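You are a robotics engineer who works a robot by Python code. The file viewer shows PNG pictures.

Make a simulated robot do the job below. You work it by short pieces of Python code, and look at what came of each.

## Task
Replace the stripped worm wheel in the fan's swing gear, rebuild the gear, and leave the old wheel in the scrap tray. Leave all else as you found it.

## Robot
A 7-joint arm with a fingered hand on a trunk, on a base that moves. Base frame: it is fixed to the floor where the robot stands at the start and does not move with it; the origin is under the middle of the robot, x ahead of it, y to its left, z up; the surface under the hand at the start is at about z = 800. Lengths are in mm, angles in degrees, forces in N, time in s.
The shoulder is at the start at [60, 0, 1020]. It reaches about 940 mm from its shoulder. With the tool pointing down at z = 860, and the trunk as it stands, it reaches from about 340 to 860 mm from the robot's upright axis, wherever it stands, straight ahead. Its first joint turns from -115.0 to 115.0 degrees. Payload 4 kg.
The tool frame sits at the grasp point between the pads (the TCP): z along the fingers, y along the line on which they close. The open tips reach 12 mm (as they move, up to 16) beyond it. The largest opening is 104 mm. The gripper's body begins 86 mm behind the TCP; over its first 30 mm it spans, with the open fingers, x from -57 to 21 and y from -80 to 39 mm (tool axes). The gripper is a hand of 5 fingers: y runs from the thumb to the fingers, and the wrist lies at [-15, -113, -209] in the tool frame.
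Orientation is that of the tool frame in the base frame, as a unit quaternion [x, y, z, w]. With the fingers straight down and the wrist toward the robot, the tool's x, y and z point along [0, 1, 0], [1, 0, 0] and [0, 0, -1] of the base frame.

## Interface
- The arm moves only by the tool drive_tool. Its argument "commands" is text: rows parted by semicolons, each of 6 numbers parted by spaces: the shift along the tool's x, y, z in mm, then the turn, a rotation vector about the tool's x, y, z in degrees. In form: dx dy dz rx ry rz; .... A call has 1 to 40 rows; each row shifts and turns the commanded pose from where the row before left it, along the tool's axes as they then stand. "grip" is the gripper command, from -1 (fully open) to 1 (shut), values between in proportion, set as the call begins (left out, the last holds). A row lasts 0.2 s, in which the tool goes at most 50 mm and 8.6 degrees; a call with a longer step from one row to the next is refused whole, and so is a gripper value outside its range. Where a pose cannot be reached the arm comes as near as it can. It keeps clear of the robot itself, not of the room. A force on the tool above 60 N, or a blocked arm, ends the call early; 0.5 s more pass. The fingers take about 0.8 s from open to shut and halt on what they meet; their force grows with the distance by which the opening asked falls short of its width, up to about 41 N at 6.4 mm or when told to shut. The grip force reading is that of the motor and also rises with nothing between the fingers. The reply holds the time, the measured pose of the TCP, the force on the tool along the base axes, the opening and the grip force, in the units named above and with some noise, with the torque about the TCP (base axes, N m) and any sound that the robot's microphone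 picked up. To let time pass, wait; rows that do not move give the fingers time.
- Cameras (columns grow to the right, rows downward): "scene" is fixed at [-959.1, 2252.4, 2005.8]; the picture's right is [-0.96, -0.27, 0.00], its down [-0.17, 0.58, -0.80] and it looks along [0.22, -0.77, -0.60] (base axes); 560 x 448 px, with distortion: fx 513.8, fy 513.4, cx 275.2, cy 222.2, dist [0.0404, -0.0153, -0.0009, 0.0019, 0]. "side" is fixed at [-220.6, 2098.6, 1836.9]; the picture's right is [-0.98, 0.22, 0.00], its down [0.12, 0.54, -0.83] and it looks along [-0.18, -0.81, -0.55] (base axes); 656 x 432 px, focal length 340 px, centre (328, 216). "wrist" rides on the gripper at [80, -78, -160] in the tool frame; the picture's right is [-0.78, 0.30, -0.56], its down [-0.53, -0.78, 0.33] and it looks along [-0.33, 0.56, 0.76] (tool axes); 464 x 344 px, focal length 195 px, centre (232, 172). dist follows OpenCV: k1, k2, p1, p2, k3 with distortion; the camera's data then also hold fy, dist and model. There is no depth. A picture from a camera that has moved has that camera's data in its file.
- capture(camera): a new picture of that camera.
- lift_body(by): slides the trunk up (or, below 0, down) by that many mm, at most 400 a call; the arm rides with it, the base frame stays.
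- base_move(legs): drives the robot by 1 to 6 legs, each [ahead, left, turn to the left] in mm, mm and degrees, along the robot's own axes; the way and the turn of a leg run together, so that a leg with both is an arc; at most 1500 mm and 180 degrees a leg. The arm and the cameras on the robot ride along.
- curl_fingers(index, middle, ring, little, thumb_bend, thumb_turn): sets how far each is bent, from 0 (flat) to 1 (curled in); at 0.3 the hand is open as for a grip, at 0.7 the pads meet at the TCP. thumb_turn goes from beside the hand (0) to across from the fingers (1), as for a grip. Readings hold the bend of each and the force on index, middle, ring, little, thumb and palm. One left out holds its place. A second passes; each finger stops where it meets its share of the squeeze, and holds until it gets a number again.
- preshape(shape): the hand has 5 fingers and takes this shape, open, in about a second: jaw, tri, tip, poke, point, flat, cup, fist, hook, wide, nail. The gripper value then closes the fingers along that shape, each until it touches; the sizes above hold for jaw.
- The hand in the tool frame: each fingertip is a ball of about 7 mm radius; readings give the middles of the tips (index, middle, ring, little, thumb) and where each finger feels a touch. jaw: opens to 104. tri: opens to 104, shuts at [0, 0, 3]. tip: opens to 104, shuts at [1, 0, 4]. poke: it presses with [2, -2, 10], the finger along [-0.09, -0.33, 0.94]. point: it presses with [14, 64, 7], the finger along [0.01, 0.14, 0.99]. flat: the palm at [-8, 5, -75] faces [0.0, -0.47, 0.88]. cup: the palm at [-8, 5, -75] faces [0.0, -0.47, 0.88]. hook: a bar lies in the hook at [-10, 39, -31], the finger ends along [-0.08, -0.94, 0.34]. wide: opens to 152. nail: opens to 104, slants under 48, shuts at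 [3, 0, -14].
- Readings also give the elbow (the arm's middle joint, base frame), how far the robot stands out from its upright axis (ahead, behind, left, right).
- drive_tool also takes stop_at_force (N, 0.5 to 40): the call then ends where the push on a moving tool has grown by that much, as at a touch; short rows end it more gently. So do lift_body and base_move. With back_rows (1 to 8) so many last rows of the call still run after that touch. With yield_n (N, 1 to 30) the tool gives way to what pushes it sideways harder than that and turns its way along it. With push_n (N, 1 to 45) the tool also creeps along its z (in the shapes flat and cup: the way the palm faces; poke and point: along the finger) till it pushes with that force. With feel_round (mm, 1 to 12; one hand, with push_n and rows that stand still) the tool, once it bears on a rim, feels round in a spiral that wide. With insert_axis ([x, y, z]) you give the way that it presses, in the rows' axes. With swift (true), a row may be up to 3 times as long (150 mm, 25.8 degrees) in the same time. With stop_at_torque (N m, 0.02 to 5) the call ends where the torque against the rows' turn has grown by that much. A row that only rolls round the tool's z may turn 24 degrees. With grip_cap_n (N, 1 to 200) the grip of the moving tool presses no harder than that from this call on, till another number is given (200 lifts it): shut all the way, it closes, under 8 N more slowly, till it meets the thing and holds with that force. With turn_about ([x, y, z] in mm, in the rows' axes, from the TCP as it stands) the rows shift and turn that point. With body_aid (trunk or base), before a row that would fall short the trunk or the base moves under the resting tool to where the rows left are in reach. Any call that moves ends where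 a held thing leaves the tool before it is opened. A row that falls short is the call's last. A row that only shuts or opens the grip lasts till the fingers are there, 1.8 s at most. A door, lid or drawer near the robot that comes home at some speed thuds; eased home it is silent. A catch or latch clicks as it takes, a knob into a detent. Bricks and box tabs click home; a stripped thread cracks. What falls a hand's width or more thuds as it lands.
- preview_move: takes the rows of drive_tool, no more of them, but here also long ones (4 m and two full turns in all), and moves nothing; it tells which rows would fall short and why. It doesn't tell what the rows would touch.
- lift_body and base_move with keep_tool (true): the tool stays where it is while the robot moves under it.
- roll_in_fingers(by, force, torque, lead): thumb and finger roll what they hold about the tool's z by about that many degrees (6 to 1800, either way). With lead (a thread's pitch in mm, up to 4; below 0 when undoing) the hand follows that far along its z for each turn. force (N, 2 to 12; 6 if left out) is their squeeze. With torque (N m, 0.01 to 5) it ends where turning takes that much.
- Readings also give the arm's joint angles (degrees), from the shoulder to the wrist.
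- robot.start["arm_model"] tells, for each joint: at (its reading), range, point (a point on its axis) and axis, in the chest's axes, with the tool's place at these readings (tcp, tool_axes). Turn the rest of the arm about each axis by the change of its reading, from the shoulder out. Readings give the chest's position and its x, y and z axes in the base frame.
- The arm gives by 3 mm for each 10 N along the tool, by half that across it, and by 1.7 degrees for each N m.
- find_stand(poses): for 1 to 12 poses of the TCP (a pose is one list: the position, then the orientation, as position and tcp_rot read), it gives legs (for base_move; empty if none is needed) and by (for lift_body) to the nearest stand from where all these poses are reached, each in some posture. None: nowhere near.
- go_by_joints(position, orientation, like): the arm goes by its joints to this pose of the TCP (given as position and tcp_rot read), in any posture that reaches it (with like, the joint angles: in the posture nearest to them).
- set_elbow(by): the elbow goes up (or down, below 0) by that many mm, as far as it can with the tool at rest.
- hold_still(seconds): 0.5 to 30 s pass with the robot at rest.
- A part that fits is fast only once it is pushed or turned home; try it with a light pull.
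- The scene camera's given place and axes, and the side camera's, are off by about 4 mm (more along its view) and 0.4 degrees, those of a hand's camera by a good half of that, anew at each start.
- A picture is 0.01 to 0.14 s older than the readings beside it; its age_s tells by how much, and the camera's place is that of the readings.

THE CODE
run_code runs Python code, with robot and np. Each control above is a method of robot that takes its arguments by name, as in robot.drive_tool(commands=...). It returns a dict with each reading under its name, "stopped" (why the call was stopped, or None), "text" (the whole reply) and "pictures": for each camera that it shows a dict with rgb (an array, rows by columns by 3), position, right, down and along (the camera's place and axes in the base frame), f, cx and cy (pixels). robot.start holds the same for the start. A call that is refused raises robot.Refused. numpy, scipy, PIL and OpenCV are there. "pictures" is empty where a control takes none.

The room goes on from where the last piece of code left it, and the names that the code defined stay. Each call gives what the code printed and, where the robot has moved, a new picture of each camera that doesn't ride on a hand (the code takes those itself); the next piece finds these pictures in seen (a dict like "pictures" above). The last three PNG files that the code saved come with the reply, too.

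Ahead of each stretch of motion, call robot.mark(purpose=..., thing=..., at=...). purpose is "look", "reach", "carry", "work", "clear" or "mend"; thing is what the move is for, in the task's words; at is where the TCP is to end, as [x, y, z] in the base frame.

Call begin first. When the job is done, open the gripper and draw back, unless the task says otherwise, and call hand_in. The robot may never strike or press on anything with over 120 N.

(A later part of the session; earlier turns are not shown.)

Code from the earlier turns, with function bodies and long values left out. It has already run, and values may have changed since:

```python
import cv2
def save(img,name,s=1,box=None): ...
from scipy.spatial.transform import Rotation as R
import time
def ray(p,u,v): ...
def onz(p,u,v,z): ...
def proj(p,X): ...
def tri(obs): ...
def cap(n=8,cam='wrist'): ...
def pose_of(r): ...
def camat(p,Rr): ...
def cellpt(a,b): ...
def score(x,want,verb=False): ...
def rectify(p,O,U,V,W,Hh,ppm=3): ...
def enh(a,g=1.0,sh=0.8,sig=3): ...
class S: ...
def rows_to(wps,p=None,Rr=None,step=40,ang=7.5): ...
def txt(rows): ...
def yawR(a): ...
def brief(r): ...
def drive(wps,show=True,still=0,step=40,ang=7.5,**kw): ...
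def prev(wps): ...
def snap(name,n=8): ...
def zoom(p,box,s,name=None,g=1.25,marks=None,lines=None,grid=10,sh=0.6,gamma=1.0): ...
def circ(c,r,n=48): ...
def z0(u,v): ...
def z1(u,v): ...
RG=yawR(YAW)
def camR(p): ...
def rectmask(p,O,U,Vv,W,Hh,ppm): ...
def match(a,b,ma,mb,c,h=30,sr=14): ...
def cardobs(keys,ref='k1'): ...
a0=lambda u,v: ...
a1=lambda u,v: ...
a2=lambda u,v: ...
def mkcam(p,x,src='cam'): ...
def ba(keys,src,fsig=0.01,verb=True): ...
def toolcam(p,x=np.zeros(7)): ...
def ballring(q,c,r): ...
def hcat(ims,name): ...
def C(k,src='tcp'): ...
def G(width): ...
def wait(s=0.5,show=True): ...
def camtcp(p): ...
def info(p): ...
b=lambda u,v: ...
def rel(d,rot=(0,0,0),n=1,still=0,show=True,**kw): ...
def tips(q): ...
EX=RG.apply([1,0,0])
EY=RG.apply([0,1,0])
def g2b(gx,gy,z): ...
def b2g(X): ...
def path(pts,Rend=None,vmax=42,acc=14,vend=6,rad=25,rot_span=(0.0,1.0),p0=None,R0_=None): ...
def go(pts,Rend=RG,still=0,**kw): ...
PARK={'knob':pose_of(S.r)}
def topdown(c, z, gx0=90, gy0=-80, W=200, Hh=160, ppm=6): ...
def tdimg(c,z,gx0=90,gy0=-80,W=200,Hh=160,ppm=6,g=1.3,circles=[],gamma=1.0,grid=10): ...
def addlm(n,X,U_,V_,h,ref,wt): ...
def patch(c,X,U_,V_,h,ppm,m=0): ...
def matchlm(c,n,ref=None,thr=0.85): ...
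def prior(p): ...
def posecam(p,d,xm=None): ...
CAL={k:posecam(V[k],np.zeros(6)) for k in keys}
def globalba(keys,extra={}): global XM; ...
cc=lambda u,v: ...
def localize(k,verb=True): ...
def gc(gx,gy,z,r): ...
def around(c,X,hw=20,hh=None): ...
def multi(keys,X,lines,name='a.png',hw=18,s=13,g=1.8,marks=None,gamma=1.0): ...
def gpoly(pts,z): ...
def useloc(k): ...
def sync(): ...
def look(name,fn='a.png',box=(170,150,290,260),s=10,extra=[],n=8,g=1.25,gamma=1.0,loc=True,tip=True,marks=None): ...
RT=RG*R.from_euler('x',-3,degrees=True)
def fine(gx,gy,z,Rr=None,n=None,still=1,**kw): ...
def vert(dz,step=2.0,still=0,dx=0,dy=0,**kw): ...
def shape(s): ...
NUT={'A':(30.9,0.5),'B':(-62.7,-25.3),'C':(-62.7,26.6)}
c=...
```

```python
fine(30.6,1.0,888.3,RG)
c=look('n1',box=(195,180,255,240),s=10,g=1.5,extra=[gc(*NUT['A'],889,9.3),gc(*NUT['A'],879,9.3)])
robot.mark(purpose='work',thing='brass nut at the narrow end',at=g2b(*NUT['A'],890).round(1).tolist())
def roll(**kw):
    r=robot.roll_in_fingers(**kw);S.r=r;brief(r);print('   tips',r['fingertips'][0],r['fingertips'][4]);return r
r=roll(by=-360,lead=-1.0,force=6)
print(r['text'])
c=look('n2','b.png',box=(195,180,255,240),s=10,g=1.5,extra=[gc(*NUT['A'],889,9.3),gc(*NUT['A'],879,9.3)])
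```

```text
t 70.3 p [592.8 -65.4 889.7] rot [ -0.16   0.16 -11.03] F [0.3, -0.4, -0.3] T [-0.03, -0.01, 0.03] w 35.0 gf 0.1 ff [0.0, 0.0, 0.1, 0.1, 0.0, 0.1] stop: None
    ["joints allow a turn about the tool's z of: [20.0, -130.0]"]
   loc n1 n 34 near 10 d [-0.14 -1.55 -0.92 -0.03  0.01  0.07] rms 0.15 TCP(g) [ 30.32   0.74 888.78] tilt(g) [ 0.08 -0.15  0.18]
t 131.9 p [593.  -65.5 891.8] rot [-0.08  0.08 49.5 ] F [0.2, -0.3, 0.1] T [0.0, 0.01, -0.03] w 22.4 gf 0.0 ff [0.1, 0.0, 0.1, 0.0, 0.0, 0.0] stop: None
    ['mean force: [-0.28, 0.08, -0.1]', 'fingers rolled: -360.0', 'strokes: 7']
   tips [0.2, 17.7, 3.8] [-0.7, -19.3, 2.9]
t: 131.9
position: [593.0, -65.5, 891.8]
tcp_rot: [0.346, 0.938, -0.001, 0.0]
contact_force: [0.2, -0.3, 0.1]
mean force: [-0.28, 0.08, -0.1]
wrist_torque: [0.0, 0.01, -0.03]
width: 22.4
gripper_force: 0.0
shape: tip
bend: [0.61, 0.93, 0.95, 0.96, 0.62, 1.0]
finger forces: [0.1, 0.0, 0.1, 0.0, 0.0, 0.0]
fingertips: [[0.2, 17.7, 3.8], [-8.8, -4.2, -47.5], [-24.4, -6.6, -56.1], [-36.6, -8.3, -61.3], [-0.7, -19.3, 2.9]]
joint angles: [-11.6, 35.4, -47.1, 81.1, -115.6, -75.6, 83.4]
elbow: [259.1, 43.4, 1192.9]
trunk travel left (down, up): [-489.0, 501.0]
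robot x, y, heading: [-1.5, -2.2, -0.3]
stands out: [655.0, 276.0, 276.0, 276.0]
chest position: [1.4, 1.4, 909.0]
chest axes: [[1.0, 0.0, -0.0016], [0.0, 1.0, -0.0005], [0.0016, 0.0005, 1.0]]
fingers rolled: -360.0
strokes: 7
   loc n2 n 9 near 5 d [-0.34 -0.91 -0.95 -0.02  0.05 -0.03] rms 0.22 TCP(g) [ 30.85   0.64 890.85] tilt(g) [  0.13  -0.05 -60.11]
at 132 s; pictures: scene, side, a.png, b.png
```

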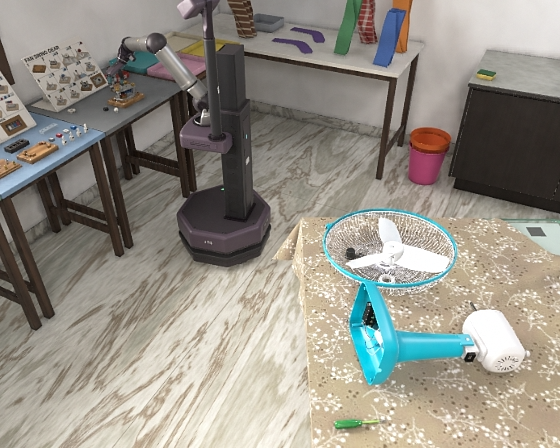

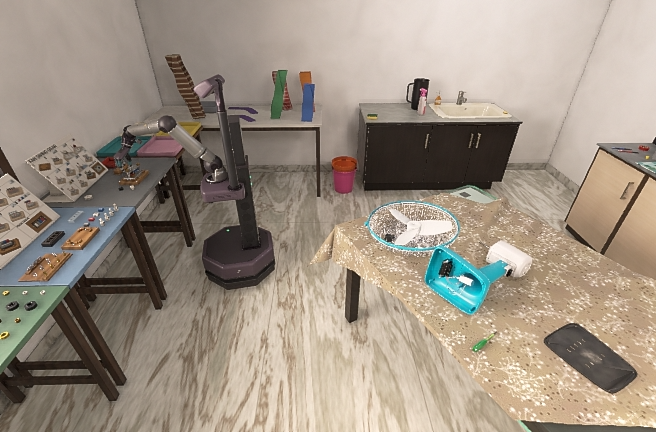

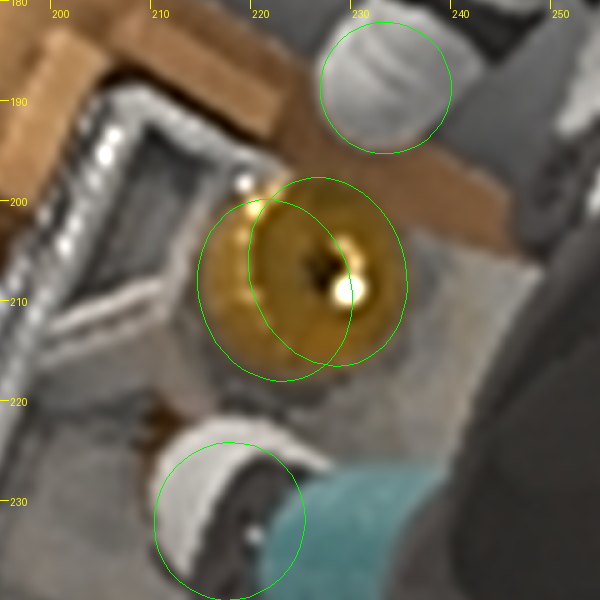

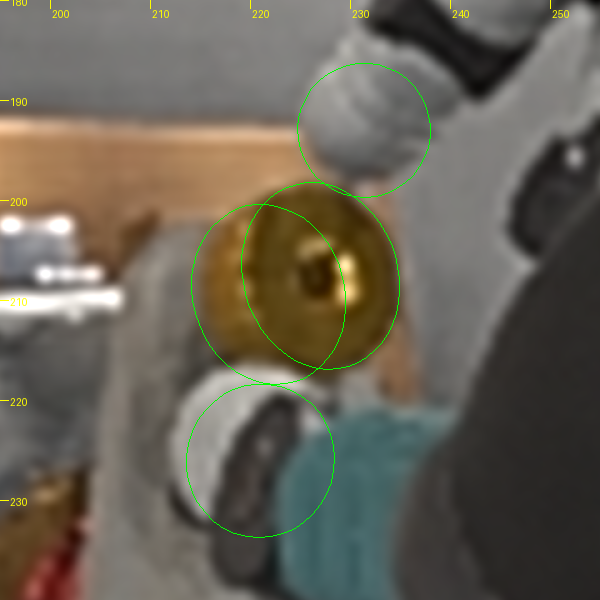

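```python
def spin(deg,**kw):
    n=int(np.ceil(abs(deg)/16)); return rel([0,0,0],(0,0,deg),n=n,**kw)
def yaw_now(): return (RG.inv()*pose_of(S.r)[1]).as_rotvec(degrees=True)[2]
spin(-yaw_now(),still=1)
c=look('n3',None)
hcat([zoom(CAL[k],(205,188,245,228),17,g=1.6,lines=[gc(*NUT['A'],z,9.3),gc(*NUT['A'],z,3)]) for k,z in(('n1',889),('n3',889))],'a.png')
def ncc_shift(ka,kb,X,h=(10,10),U_=None,V_=None,Xb=None,m=4,ppm=5):
    U_=EX if U_ is None else U_;V_=EY if V_ is None else V_;Xb=X if Xb is None else Xb
    T,_=patch(CAL[ka],X,U_,V_,h,ppm);I,_=patch(CAL[kb],Xb,U_,V_,h,ppm,m)
    mm=cv2.matchTemplate(I,T,cv2.TM_CCOEFF_NORMED);_,mx,_,(i,j)=cv2.minMaxLoc(mm)
    i=np.clip(i,1,mm.shape[1]-2);j=np.clip(j,1,mm.shape[0]-2)
    dx=0.5*(mm[j,i-1]-mm[j,i+1])/(mm[j,i-1]-2*mm[j,i]+mm[j,i+1]);dy=0.5*(mm[j-1,i]-mm[j+1,i])/(mm[j-1,i]-2*mm[j,i]+mm[j+1,i])
    return np.array([(i+dx)/ppm-m,(j+dy)/ppm-m,mx])
print(ncc_shift('n1','n3',g2b(*NUT['A'],889),(8,8)),'(1 mm rise = -0.5,+0.5)')
```

```text
t 133.4 p [593.6 -65.1 892.7] rot [  0.    -0.16 -10.87] F [0.4, 0.0, -0.6] T [0.0, -0.01, 0.04] w 22.1 gf 0.0 ff [0.0, 0.0, 0.0, 0.0, 0.0, 0.1] stop: None
    ["joints allow a turn about the tool's z of: [30.0, -130.0]"]
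   tips [0.2, 17.7, 3.8] [-8.8, -4.2, -47.5] [-0.7, -19.3, 2.9]
   loc n3 n 33 near 9 d [-0.33 -0.12 -0.94  0.02 -0.    0.11] rms 0.14 TCP(g) [ 32.13   1.03 891.76] tilt(g) [-0.17  0.1   0.07]
[-0.36  0.48  0.94] (1 mm rise = -0.5,+0.5)
at 133 s; pictures: scene, side, a.png
```

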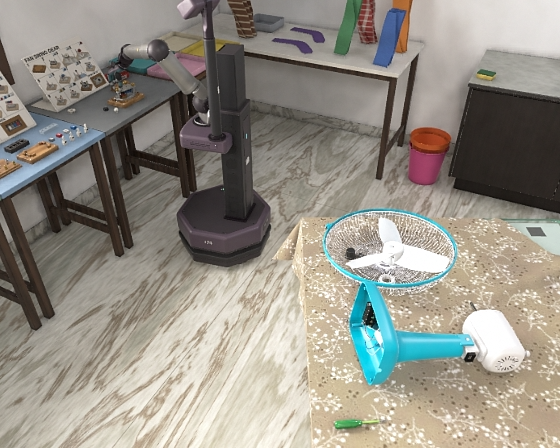

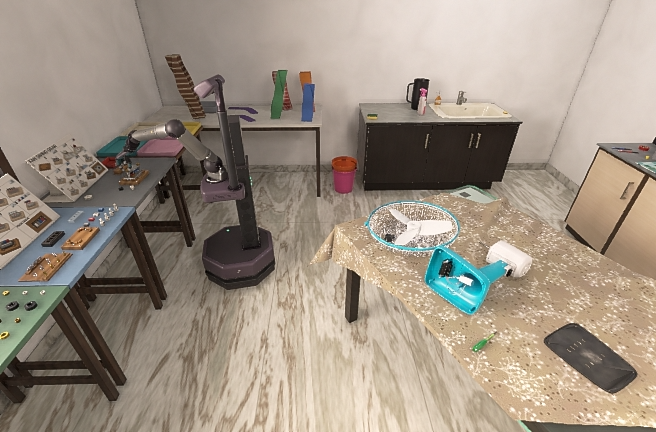

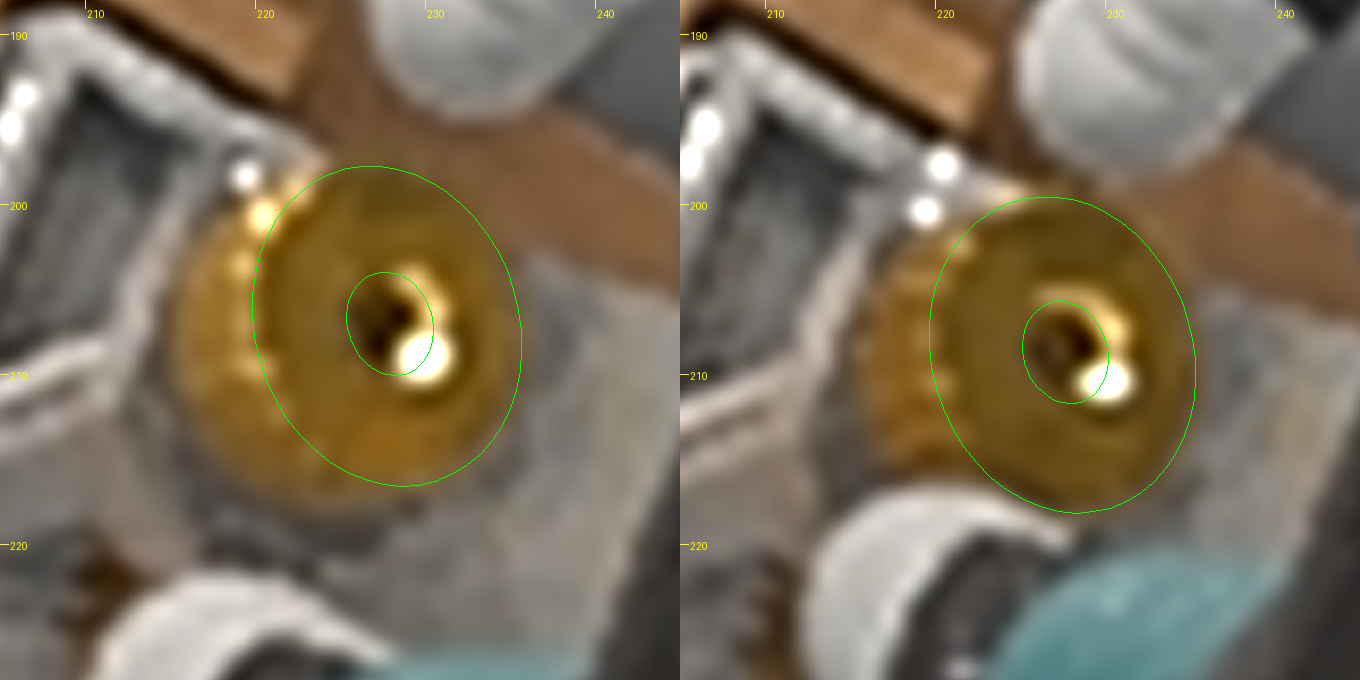

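```python
fine(30.8,1.0,889.0,RG,still=0)
t0=time.time()
r=roll(by=-1440,lead=-0.8,force=6)
print(time.time()-t0)
c=look('n4','b.png',box=(195,180,255,240),s=14,g=1.5,extra=[gc(*NUT['A'],889,9.3),gc(*NUT['A'],879,9.3)])
```

```text
t 134.0 p [592.4 -66.1 889.7] rot [ -0.16  -0.16 -10.87] F [0.1, 0.3, 0.8] T [0.01, -0.02, 0.0] w 22.1 gf 0.0 ff [0.0, 0.0, 0.0, 0.0, 0.0, 0.0] stop: None
    ["joints allow a turn about the tool's z of: [30.0, -130.0]"]
t 200.0 p [593.  -65.2 892.4] rot [ 0.55 -0.92 98.94] F [-0.3, -0.6, 0.0] T [0.0, 0.0, 0.01] w 19.2 gf 0.0 ff [0.0, 0.0, 0.0, 0.0, 0.0, 0.1] stop: None
    ['mean force: [0.04, -0.15, -0.44]', 'fingers rolled: -590.0', 'strokes: 7']
   tips [-0.3, 18.1, 5.0] [-0.7, -19.3, 2.9]
205.1025173664093
   loc n4 n 5 near 5 d [-1.22 -4.09  4.67 -0.01  0.01  0.04] rms 0.62 TCP(g) [ 27.85   0.31 897.07] tilt(g) [  -0.81    0.59 -109.78]
at 200 s; pictures: scene, side, b.png
```

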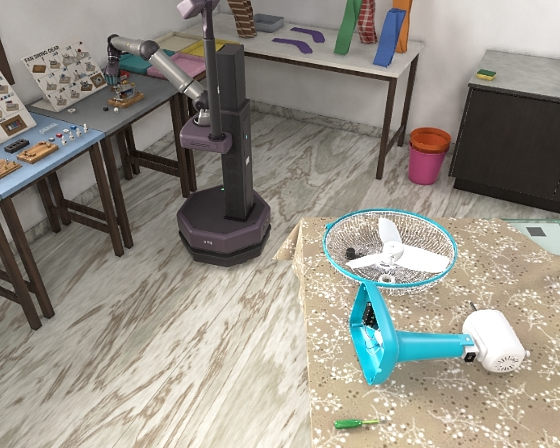

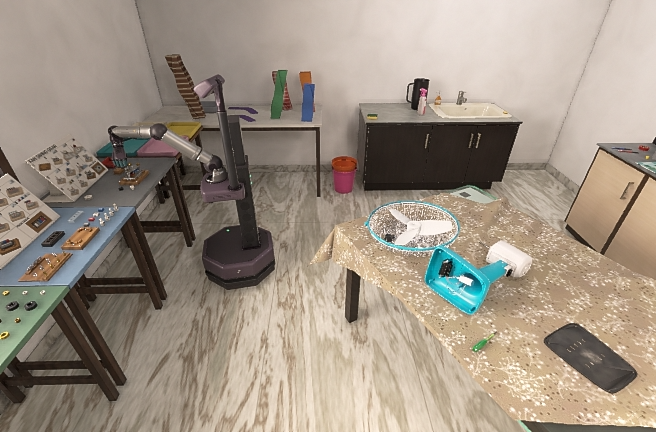

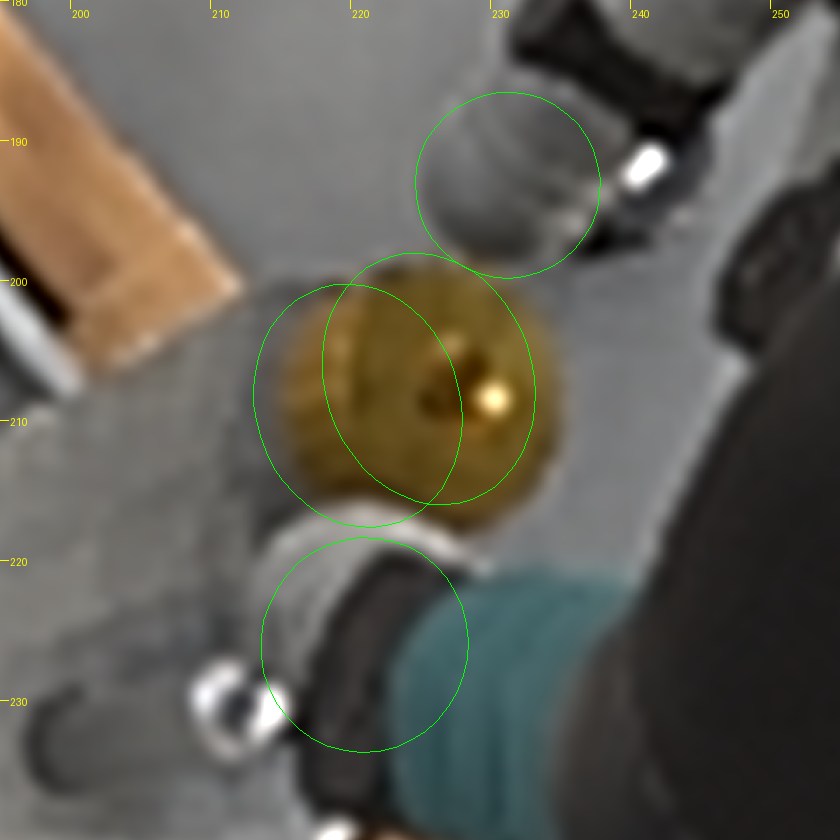

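```python
spin(-yaw_now(),still=1)
c=look('n5',None)
hcat([zoom(CAL[k],(205,188,245,228),17,g=1.6,lines=[gc(*NUT['A'],z,9.3),gc(*NUT['A'],z,3)]) for k,z in(('n1',889),('n5',891.3))],'a.png')
print(ncc_shift('n1','n5',g2b(*NUT['A'],889),(8,8)),'(1 mm rise = -0.5,+0.5)')
print('cover',ncc_shift('n1','n5',g2b(38,-8,877),(5,7)))
```

```text
t 202.2 p [593.3 -64.9 892.9] rot [  0.97  -0.32 -10.55] F [-0.4, -0.6, -0.2] T [0.02, 0.02, 0.01] w 19.2 gf 0.0 ff [0.0, 0.1, 0.1, 0.0, 0.0, 0.0] stop: None
    ["joints allow a turn about the tool's z of: [30.0, -130.0]"]
   tips [-0.3, 18.1, 5.0] [-6.6, -4.5, -47.5] [-0.7, -19.3, 2.9]
   loc n5 n 35 near 10 d [-0.94 -0.65 -0.24  0.01 -0.01  0.13] rms 0.12 TCP(g) [ 31.64   0.19 892.66] tilt(g) [-0.08  1.09 -0.18]
[-0.87  0.99  0.94] (1 mm rise = -0.5,+0.5)
cover [0.14 0.8  0.74]
at 202 s; pictures: scene, side, a.png
```

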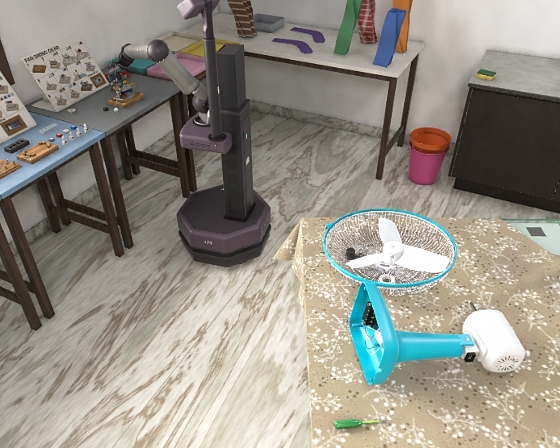

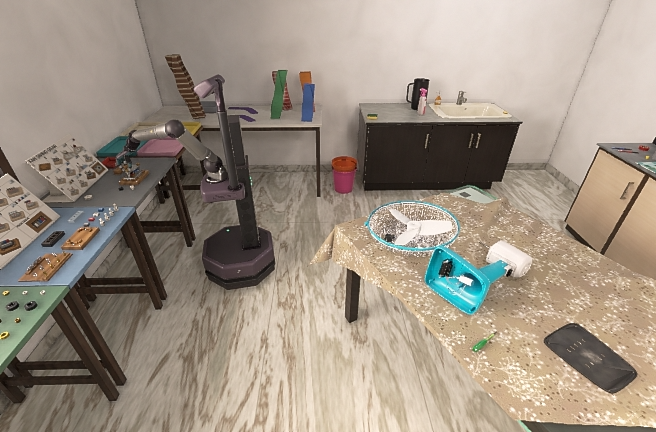

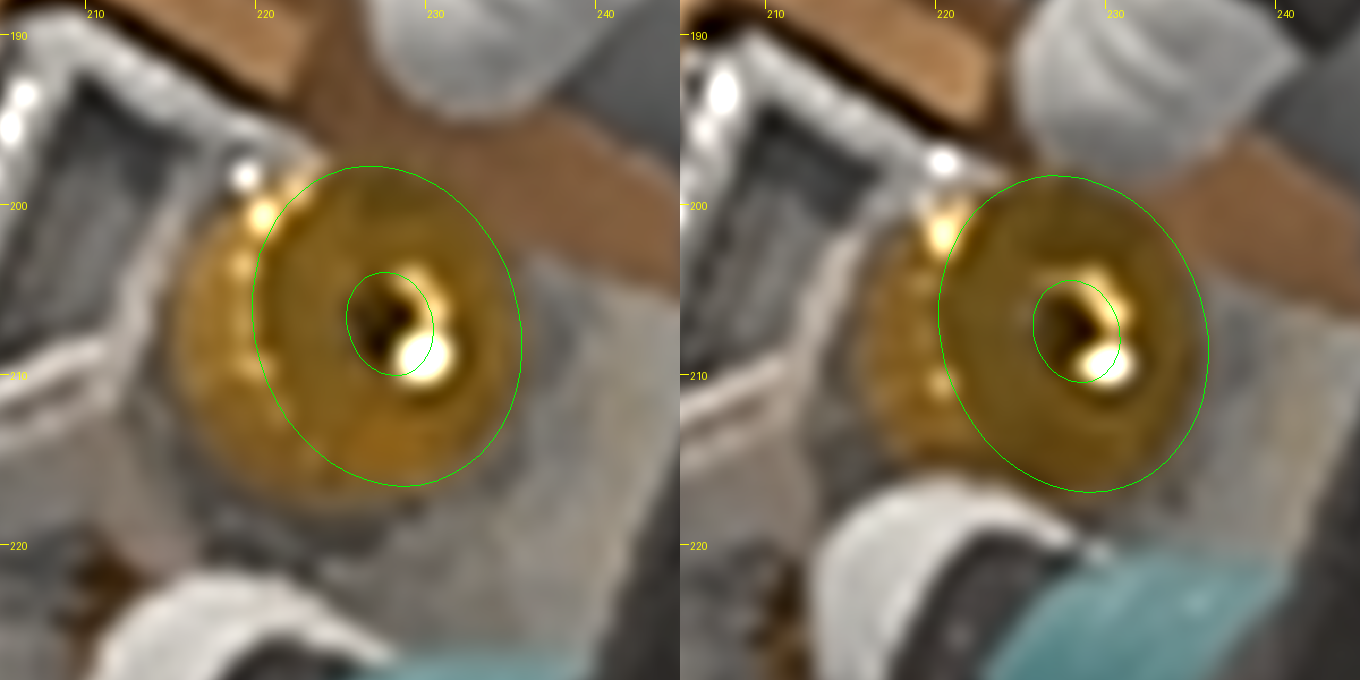

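```python
fine(30.8,1.0,890.3,RG,still=0)
t0=time.time()
r=roll(by=-1440,lead=-0.8,force=6)
print(time.time()-t0)
c=look('n6','b.png',box=(195,180,255,240),s=14,g=1.5,loc=False)
```

```text
t 202.7 p [593.5 -65.  891.1] rot [ -0.16   0.   -10.55] F [0.2, -1.0, -0.6] T [-0.01, -0.01, -0.04] w 19.2 gf 0.1 ff [0.0, 0.1, 0.0, 0.0, 0.1, 0.0] stop: None
    ["joints allow a turn about the tool's z of: [30.0, -130.0]"]
t 269.0 p [591.8 -66.8 900.2] rot [ 0.    0.   98.95] F [-0.7, -0.1, -0.5] T [0.0, 0.04, 0.02] w 14.7 gf 5.8 ff [5.4, 0.0, 0.0, 0.0, 5.4, 0.0] stop: it has come off its thread and is still held
    ['touch: [[0.5, 10.5, 3.4], -, -, -, [-0.2, -8.6, 3.2]]', 'fingers rolled: -590.0', 'strokes: 7']
   tips [0.2, 15.3, 4.2] [-0.9, -14.1, 3.4]
133.89494729042053
at 269 s; pictures: scene, side, b.png
```

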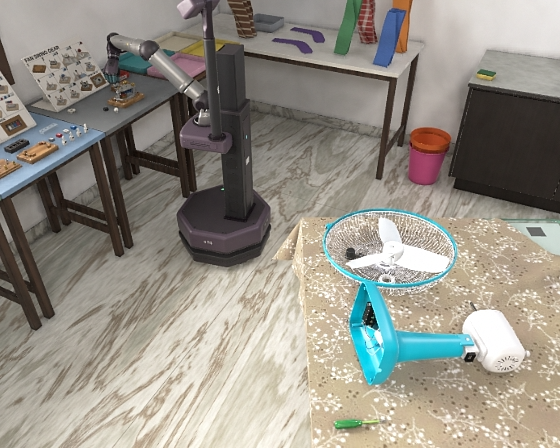

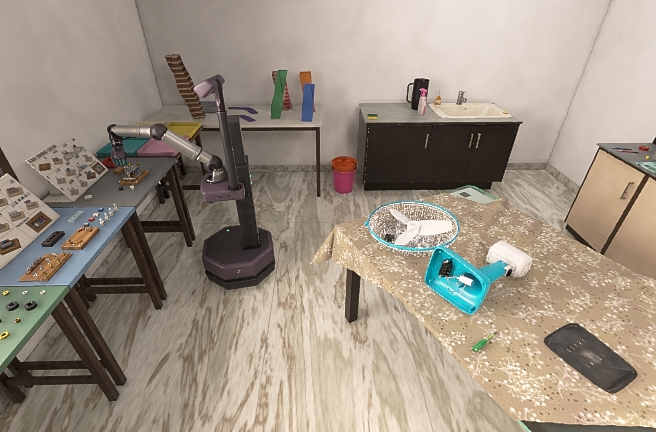

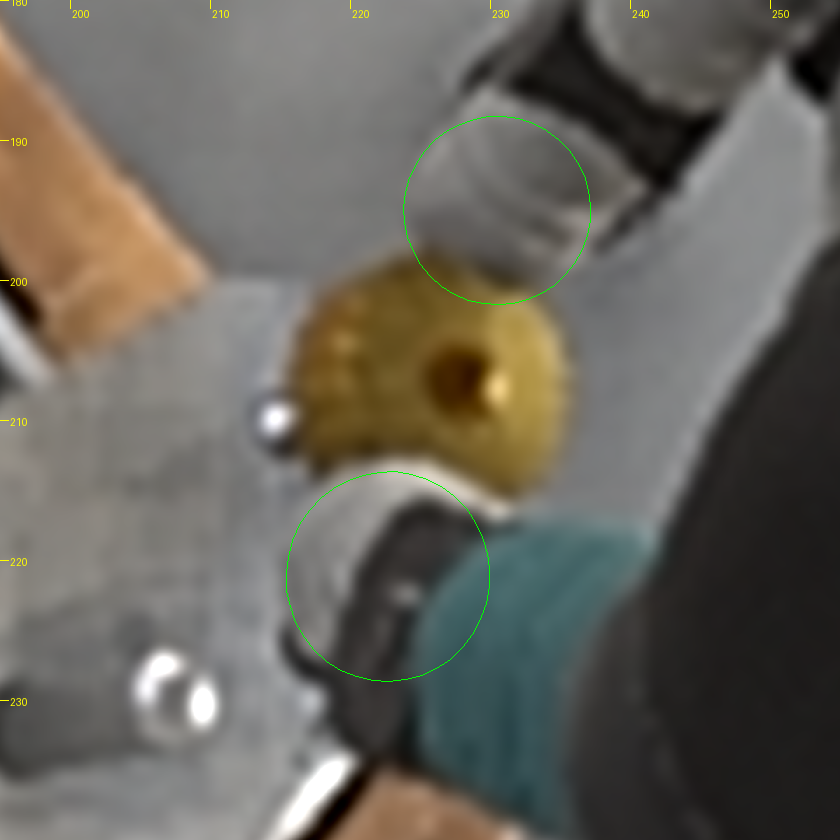

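```python
NP={'A':(65,128),'B':(-15,104),'C':(-15,152)}
robot.mark(purpose='carry',thing='brass nut at the narrow end',at=g2b(*NP['A'],812).round(1).tolist())
go([g2b(30.5,0.5,935),g2b(*NP['A'],930),g2b(*NP['A'],818)],RG,rad=30,rot_span=(0.08,0.9))
vert(-10,0.8,stop_at_force=2)
c=look('n7','b.png',box=(195,180,255,240),s=10,g=1.5)
PARK['nutA']=c['tcp']
robot.mark(purpose='clear',thing='brass nut at the narrow end',at=g2b(*NP['A'],860).round(1).tolist())
rel([0,0,-0.5],still=1,grip=G(32))
c=look('n8',box=(195,180,255,240),s=10,g=1.5)
save(enh(c['rgb'],1.2,0.5,1),'w.png',2.5)
```

```text
t 273.2 p [727.4 -54.3 817.5] rot [  0.16  -0.32 -10.62] F [0.3, 0.6, -1.2] T [0.04, -0.01, -0.01] w 15.4 gf 4.2 ff [4.2, 0.0, 0.0, 0.0, 4.2, 0.0] stop: None
    ['touch: [[0.7, 10.3, 3.7], -, -, -, [-0.7, -8.5, 3.5]]', "joints allow a turn about the tool's z of: [10.0, -90.0]"]
t 275.3 p [727.9 -52.4 813.9] rot [  0.16  -0.32 -10.62] F [0.2, -1.3, 0.9] T [0.01, 0.02, -0.01] w 15.7 gf 3.6 ff [4.4, 0.1, 0.0, 0.0, 4.4, 0.0] stop: stopped in row 8: the force on the tool changed by as much as was asked; the commanded pose now lies on the row's line, as far along as the tool got
    ['touch: [[-0.4, 10.2, 3.9], -, -, -, [-0.5, -9.4, 3.1]]', "joints allow a turn about the tool's z of: [10.0, -90.0]", "stopped in row 8: the force on the tool changed by as much as was asked; the commanded pose now lies on the row's line, as far along as the tool got"]
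   loc n7 n 17 near 1 d [-1.8  -2.47  0.25  0.05  0.06  0.02] rms 0.11 TCP(g) [ 66.96 129.62 814.15] tilt(g) [-0.28  0.24 -0.26]
t 276.9 p [727.9 -52.3 813.8] rot [  0.16  -0.32 -10.62] F [0.0, 0.0, 0.3] T [0.03, 0.0, -0.01] w 32.9 gf 0.0 ff [0.1, 0.0, 0.0, 0.0, 0.0, 0.0] stop: None
    ["joints allow a turn about the tool's z of: [10.0, -90.0]"]
   tips [0.8, 22.8, 3.1] [-8.2, -4.3, -46.9] [0.5, -24.2, 3.0]
   loc n8 n 17 near 1 d [-1.73 -2.34  0.23  0.04  0.04  0.  ] rms 0.11 TCP(g) [ 67.2  129.64 814.03] tilt(g) [-0.31  0.24 -0.24]
at 277 s; pictures: scene, side, b.png, a.png, w.png
```

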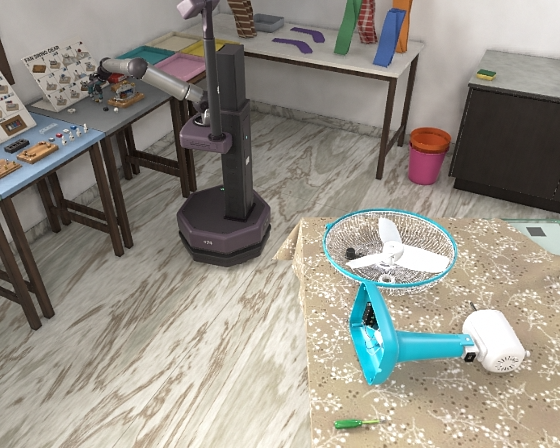

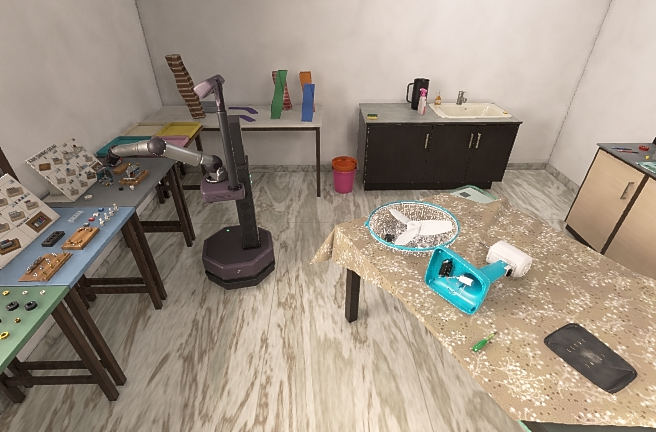

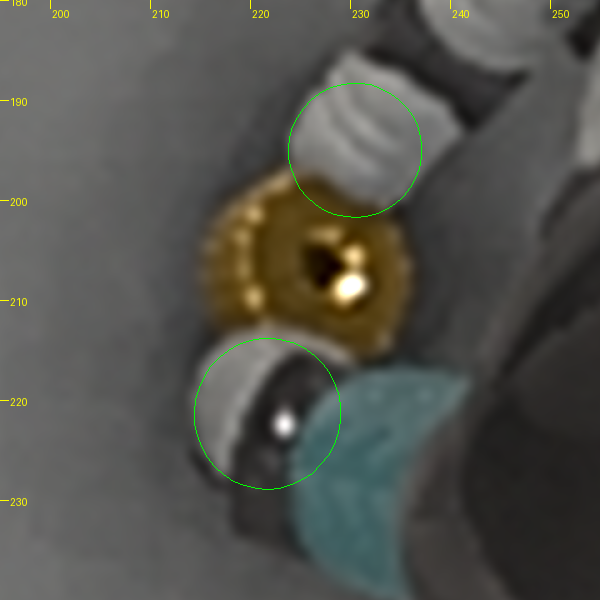

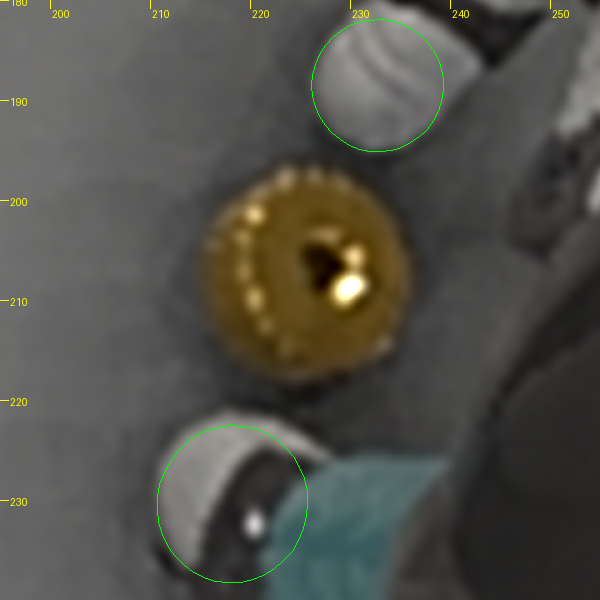

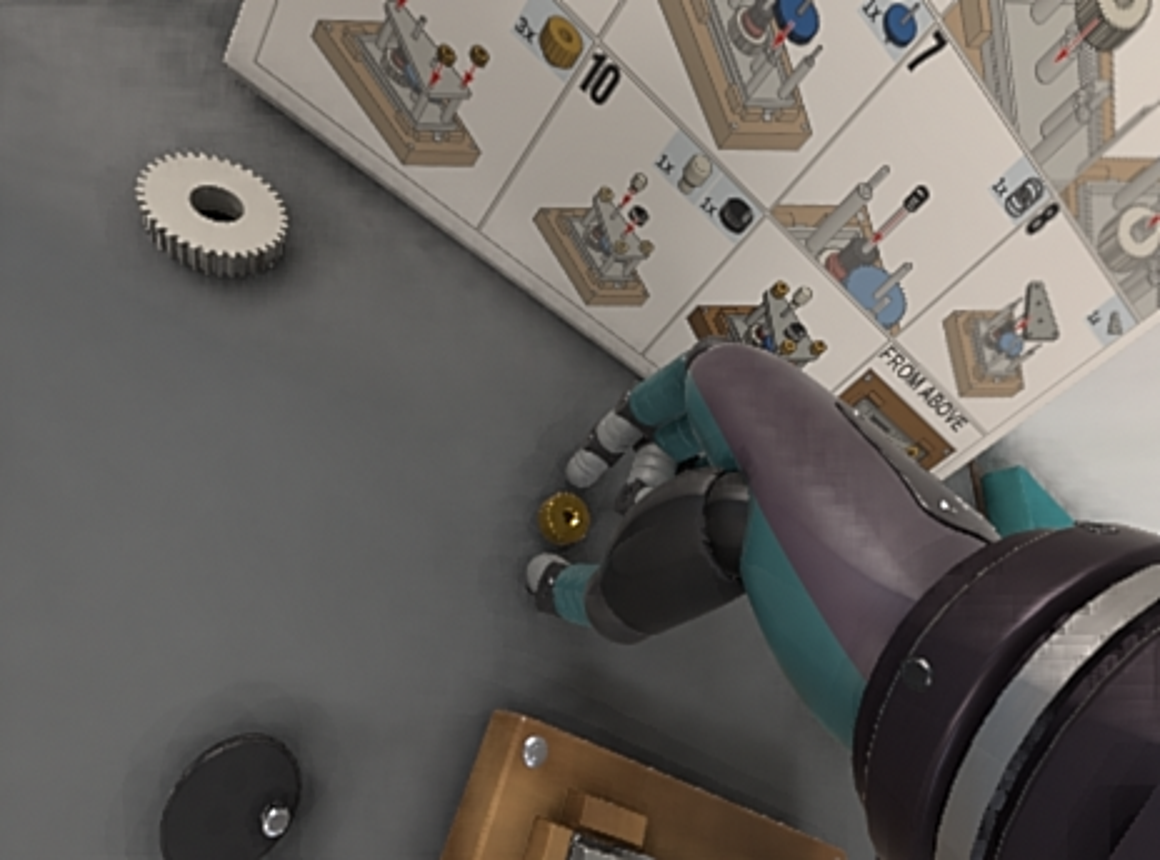

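```python
NAME={'A':'brass nut at the narrow end','B':'near brass nut','C':'far brass nut'}
def approach_nut(k,frm):
    robot.mark(purpose='reach',thing=NAME[k],at=g2b(*NUT[k],888.5).round(1).tolist())
    go([g2b(*frm,925),g2b(*NUT[k],930),g2b(*NUT[k],900)],RG,rad=35,vend=4,still=1)
    c=look('n'+k+'0',None)
    fine(NUT[k][0]-0.2,NUT[k][1]+0.6,888.3,RG)
    c=look('n'+k+'1',box=(195,180,255,240),s=12,g=1.5,extra=[gc(*NUT[k],889,9.3),gc(*NUT[k],879,9.3)])
approach_nut('B',NP['A'])
zoom(CAL['n8'],(45,50,125,120),10,'b.png',g=1.2)
```

```text
t 279.7 p [ 550.4 -155.4  901. ] rot [ -0.08  -0.08 -10.62] F [0.6, -0.3, -0.1] T [-0.02, -0.02, 0.03] w 32.9 gf 0.1 ff [0.0, 0.0, 0.1, 0.0, 0.0, 0.1] stop: None
    ["joints allow a turn about the tool's z of: [40.0, -120.0]"]
   loc nB0 n 22 near 9 d [ 0.12  0.36  0.48 -0.01  0.03 -0.  ] rms 0.12 TCP(g) [-64.06 -24.31 901.48] tilt(g) [-0.07 -0.01 -0.06]
t 280.9 p [ 549.1 -152.8  888.3] rot [ -0.24  -0.08 -11.2 ] F [-0.2, 0.0, -0.2] T [-0.01, -0.03, 0.0] w 32.9 gf 0.1 ff [0.0, 0.1, 0.0, 0.1, 0.0, 0.1] stop: None
    ["joints allow a turn about the tool's z of: [40.0, -130.0]"]
   loc nB1 n 19 near 8 d [ 0.81  0.92  0.23  0.    0.01 -0.03] rms 0.08 TCP(g) [-61.08 -25.49 888.53] tilt(g) [ 0.03 -0.1   0.38]
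at 281 s; pictures: scene, side, a.png, b.png
```

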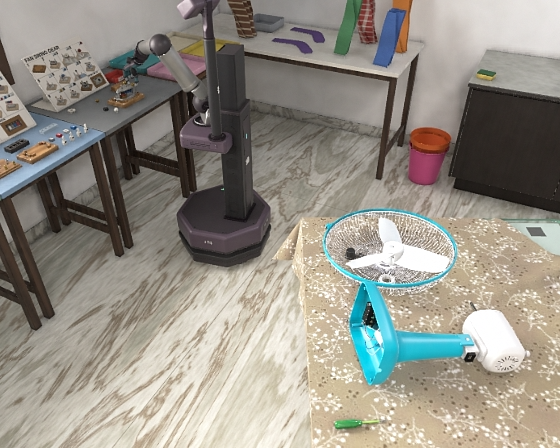

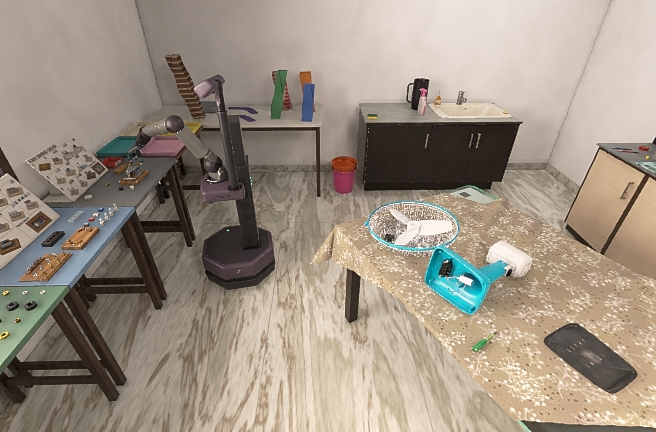

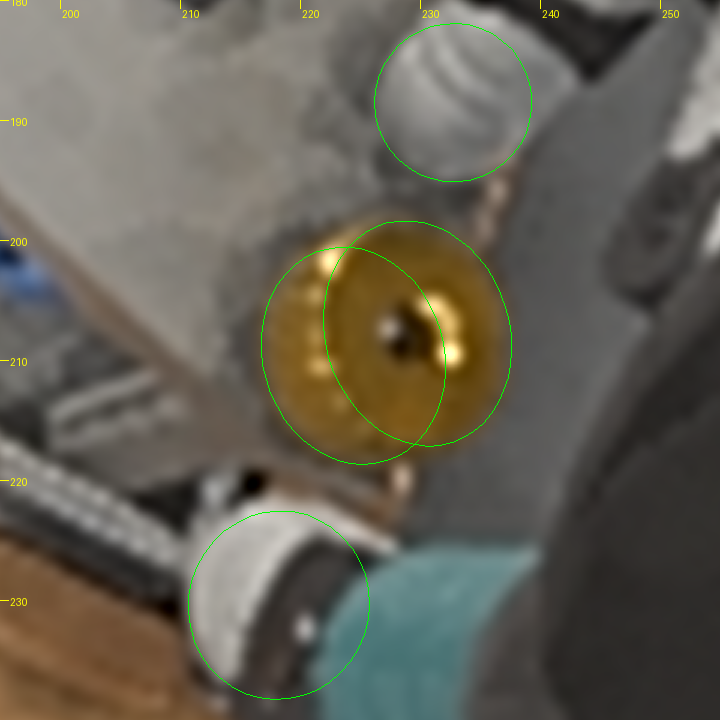

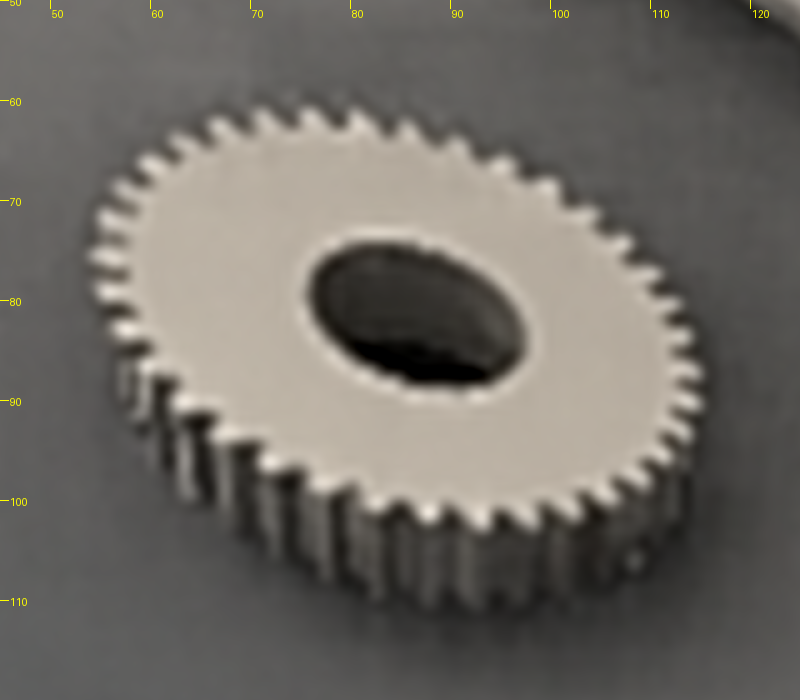

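```python
def undo_call(k):
    robot.mark(purpose='work',thing=NAME[k],at=g2b(*NUT[k],898).round(1).tolist())
    t0=time.time();r=roll(by=-1800,lead=-0.8,force=6);print('wall',time.time()-t0);return r
fine(NUT['B'][0]-0.1,NUT['B'][1]+0.5,888.3,RG,still=0)
r=undo_call('B')
c=look('nB2',box=(195,180,255,240),s=12,g=1.5,loc=False)
```

```text
t 281.6 p [ 549.9 -153.6  888.2] rot [ -0.24   0.08 -10.55] F [-0.1, 0.0, 0.9] T [0.03, 0.0, -0.01] w 32.8 gf 0.0 ff [0.0, 0.1, 0.1, 0.0, 0.1, 0.0] stop: None
    ["joints allow a turn about the tool's z of: [40.0, -130.0]"]
t 350.9 p [ 549.2 -154.1  892.5] rot [-0.09 -0.64 99.06] F [-0.9, -0.1, -0.7] T [0.01, -0.01, -0.02] w 22.5 gf 0.2 ff [0.0, 0.1, 0.0, 0.0, 0.0, 0.1] stop: None
    ['mean force: [-0.14, 0.14, -0.55]', 'fingers rolled: -590.0', 'strokes: 7']
   tips [1.1, 18.0, 4.0] [0.0, -19.2, 3.7]
wall 169.50792837142944
at 351 s; pictures: scene, side, a.png
```

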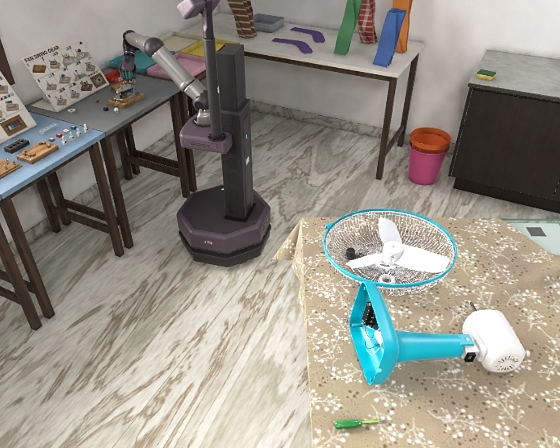

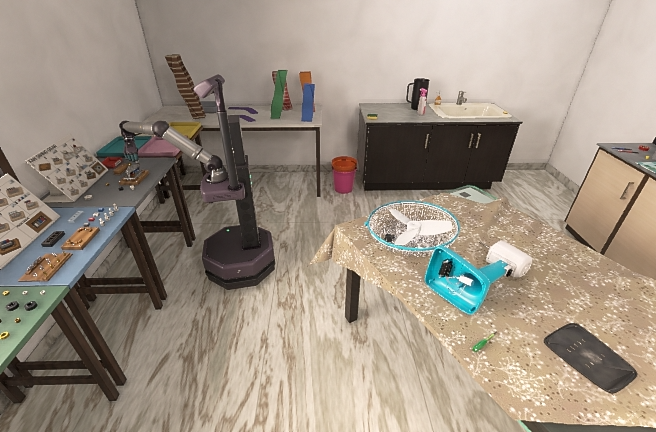

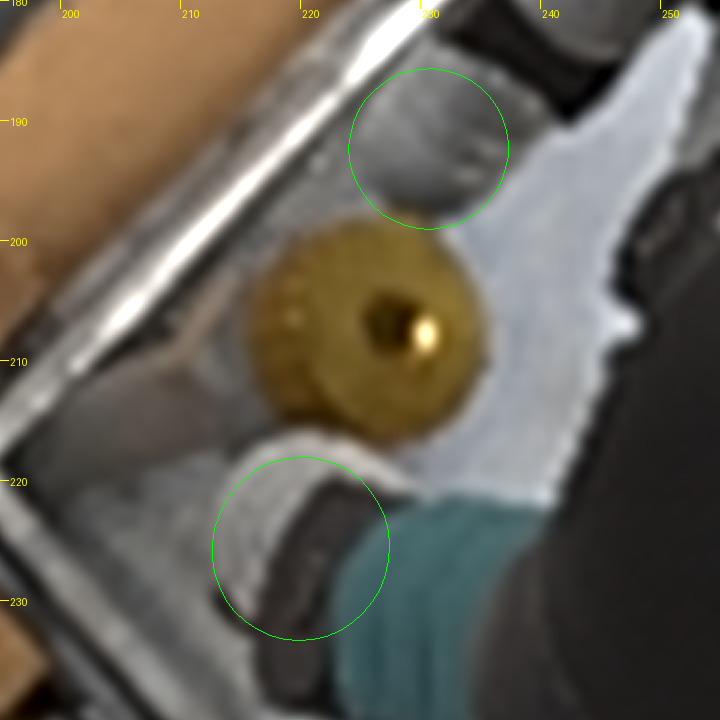

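```python
def rewind(gx,gy,z,yaw_to=0,show=True):
    # pure roll back to the given yaw, then one small row to the target pose
    sync(); Rt=RG*R.from_euler('z',yaw_to,degrees=True)
    deg=yaw_to-yaw_now(); n=max(1,int(np.ceil(abs(deg)/18)))
    rows=[np.r_[0,0,0,0,0,deg/n]]*n
    Ra=S.R*R.from_euler('z',deg,degrees=True)
    more,p,Rr=rows_to([(g2b(gx,gy,z),Rt,5)],p=S.p,Rr=Ra)
    r=robot.drive_tool(commands=txt(rows+more));S.r=r
    if show: brief(r)
    return r
def undo_loop(k,done_deg,maxcalls=2):
    for i in range(maxcalls):
        rewind(NUT[k][0]-0.1,NUT[k][1]+0.5,888.2+0.8*done_deg/360)
        c=look('n%s_%d'%(k,done_deg),None)
        e=b2g(c['tcp'][0])-[NUT[k][0]-0.1,NUT[k][1]+0.5,888.2+0.8*done_deg/360]
        if np.abs(e).max()>1.3: fine(NUT[k][0]-0.1,NUT[k][1]+0.5,888.2+0.8*done_deg/360,RG,still=0)
        r=undo_call(k); done_deg-=r['fingers rolled']
        if r['stopped']: break
    print('total',done_deg); return r,done_deg
r,tot=undo_loop('B',590)
c=look('nB3',box=(195,180,255,240),s=12,g=1.5,loc=False)
```

```text
t 353.1 p [ 549.6 -154.4  888.7] rot [  0.16  -0.32 -10.71] F [-0.6, 0.5, 0.4] T [0.04, -0.01, 0.01] w 22.5 gf 0.1 ff [0.2, 0.0, 0.1, 0.0, 0.0, 0.0] stop: None
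    ["joints allow a turn about the tool's z of: [40.0, -130.0]"]
   loc nB_590 n 20 near 8 d [-0.33  0.07  0.   -0.    0.04  0.06] rms 0.09 TCP(g) [-63.6  -25.67 888.7 ] tilt(g) [-0.28  0.3  -0.1 ]
t 421.5 p [ 550.6 -154.2  892.9] rot [-0.74 -0.55 98.72] F [0.2, 0.0, -0.1] T [0.01, 0.01, -0.05] w 19.8 gf 0.0 ff [0.0, 0.1, 0.0, 0.0, 0.0, 0.0] stop: None
    ['mean force: [-0.06, -0.29, -0.3]', 'fingers rolled: -590.0', 'strokes: 7']
   tips [-0.7, 18.9, 4.3] [0.0, -19.2, 3.7]
wall 139.58432388305664
t 423.6 p [ 549.8 -154.3  889.5] rot [ -0.32  -0.16 -10.71] F [0.1, -1.0, 0.0] T [0.01, -0.03, 0.0] w 19.7 gf 0.0 ff [0.0, 0.0, 0.0, 0.0, 0.0, 0.0] stop: None
    ["joints allow a turn about the tool's z of: [40.0, -130.0]"]
   loc nB_1180 n 21 near 9 d [-0.2   0.33  0.45 -0.01 -0.11  0.04] rms 0.14 TCP(g) [-63.19 -25.41 889.95] tilt(g) [-0.15 -0.23 -0.12]
t 465.8 p [ 550.3 -154.2  897.4] rot [-0.46 -0.46 98.49] F [-0.1, -0.1, 0.8] T [-0.04, 0.0, -0.01] w 16.6 gf 6.4 ff [5.1, 0.0, 0.1, 0.0, 5.1, 0.0] stop: it has come off its thread and is still held
    ['touch: [[0.2, 9.7, 4.3], -, -, -, [0.3, -9.5, 2.1]]', 'fingers rolled: -410.0', 'strokes: 5']
   tips [-0.6, 14.4, 3.9] [-1.0, -14.4, 2.5]
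wall 91.73655986785889
total 1590.0
at 466 s; pictures: scene, side, a.png
```

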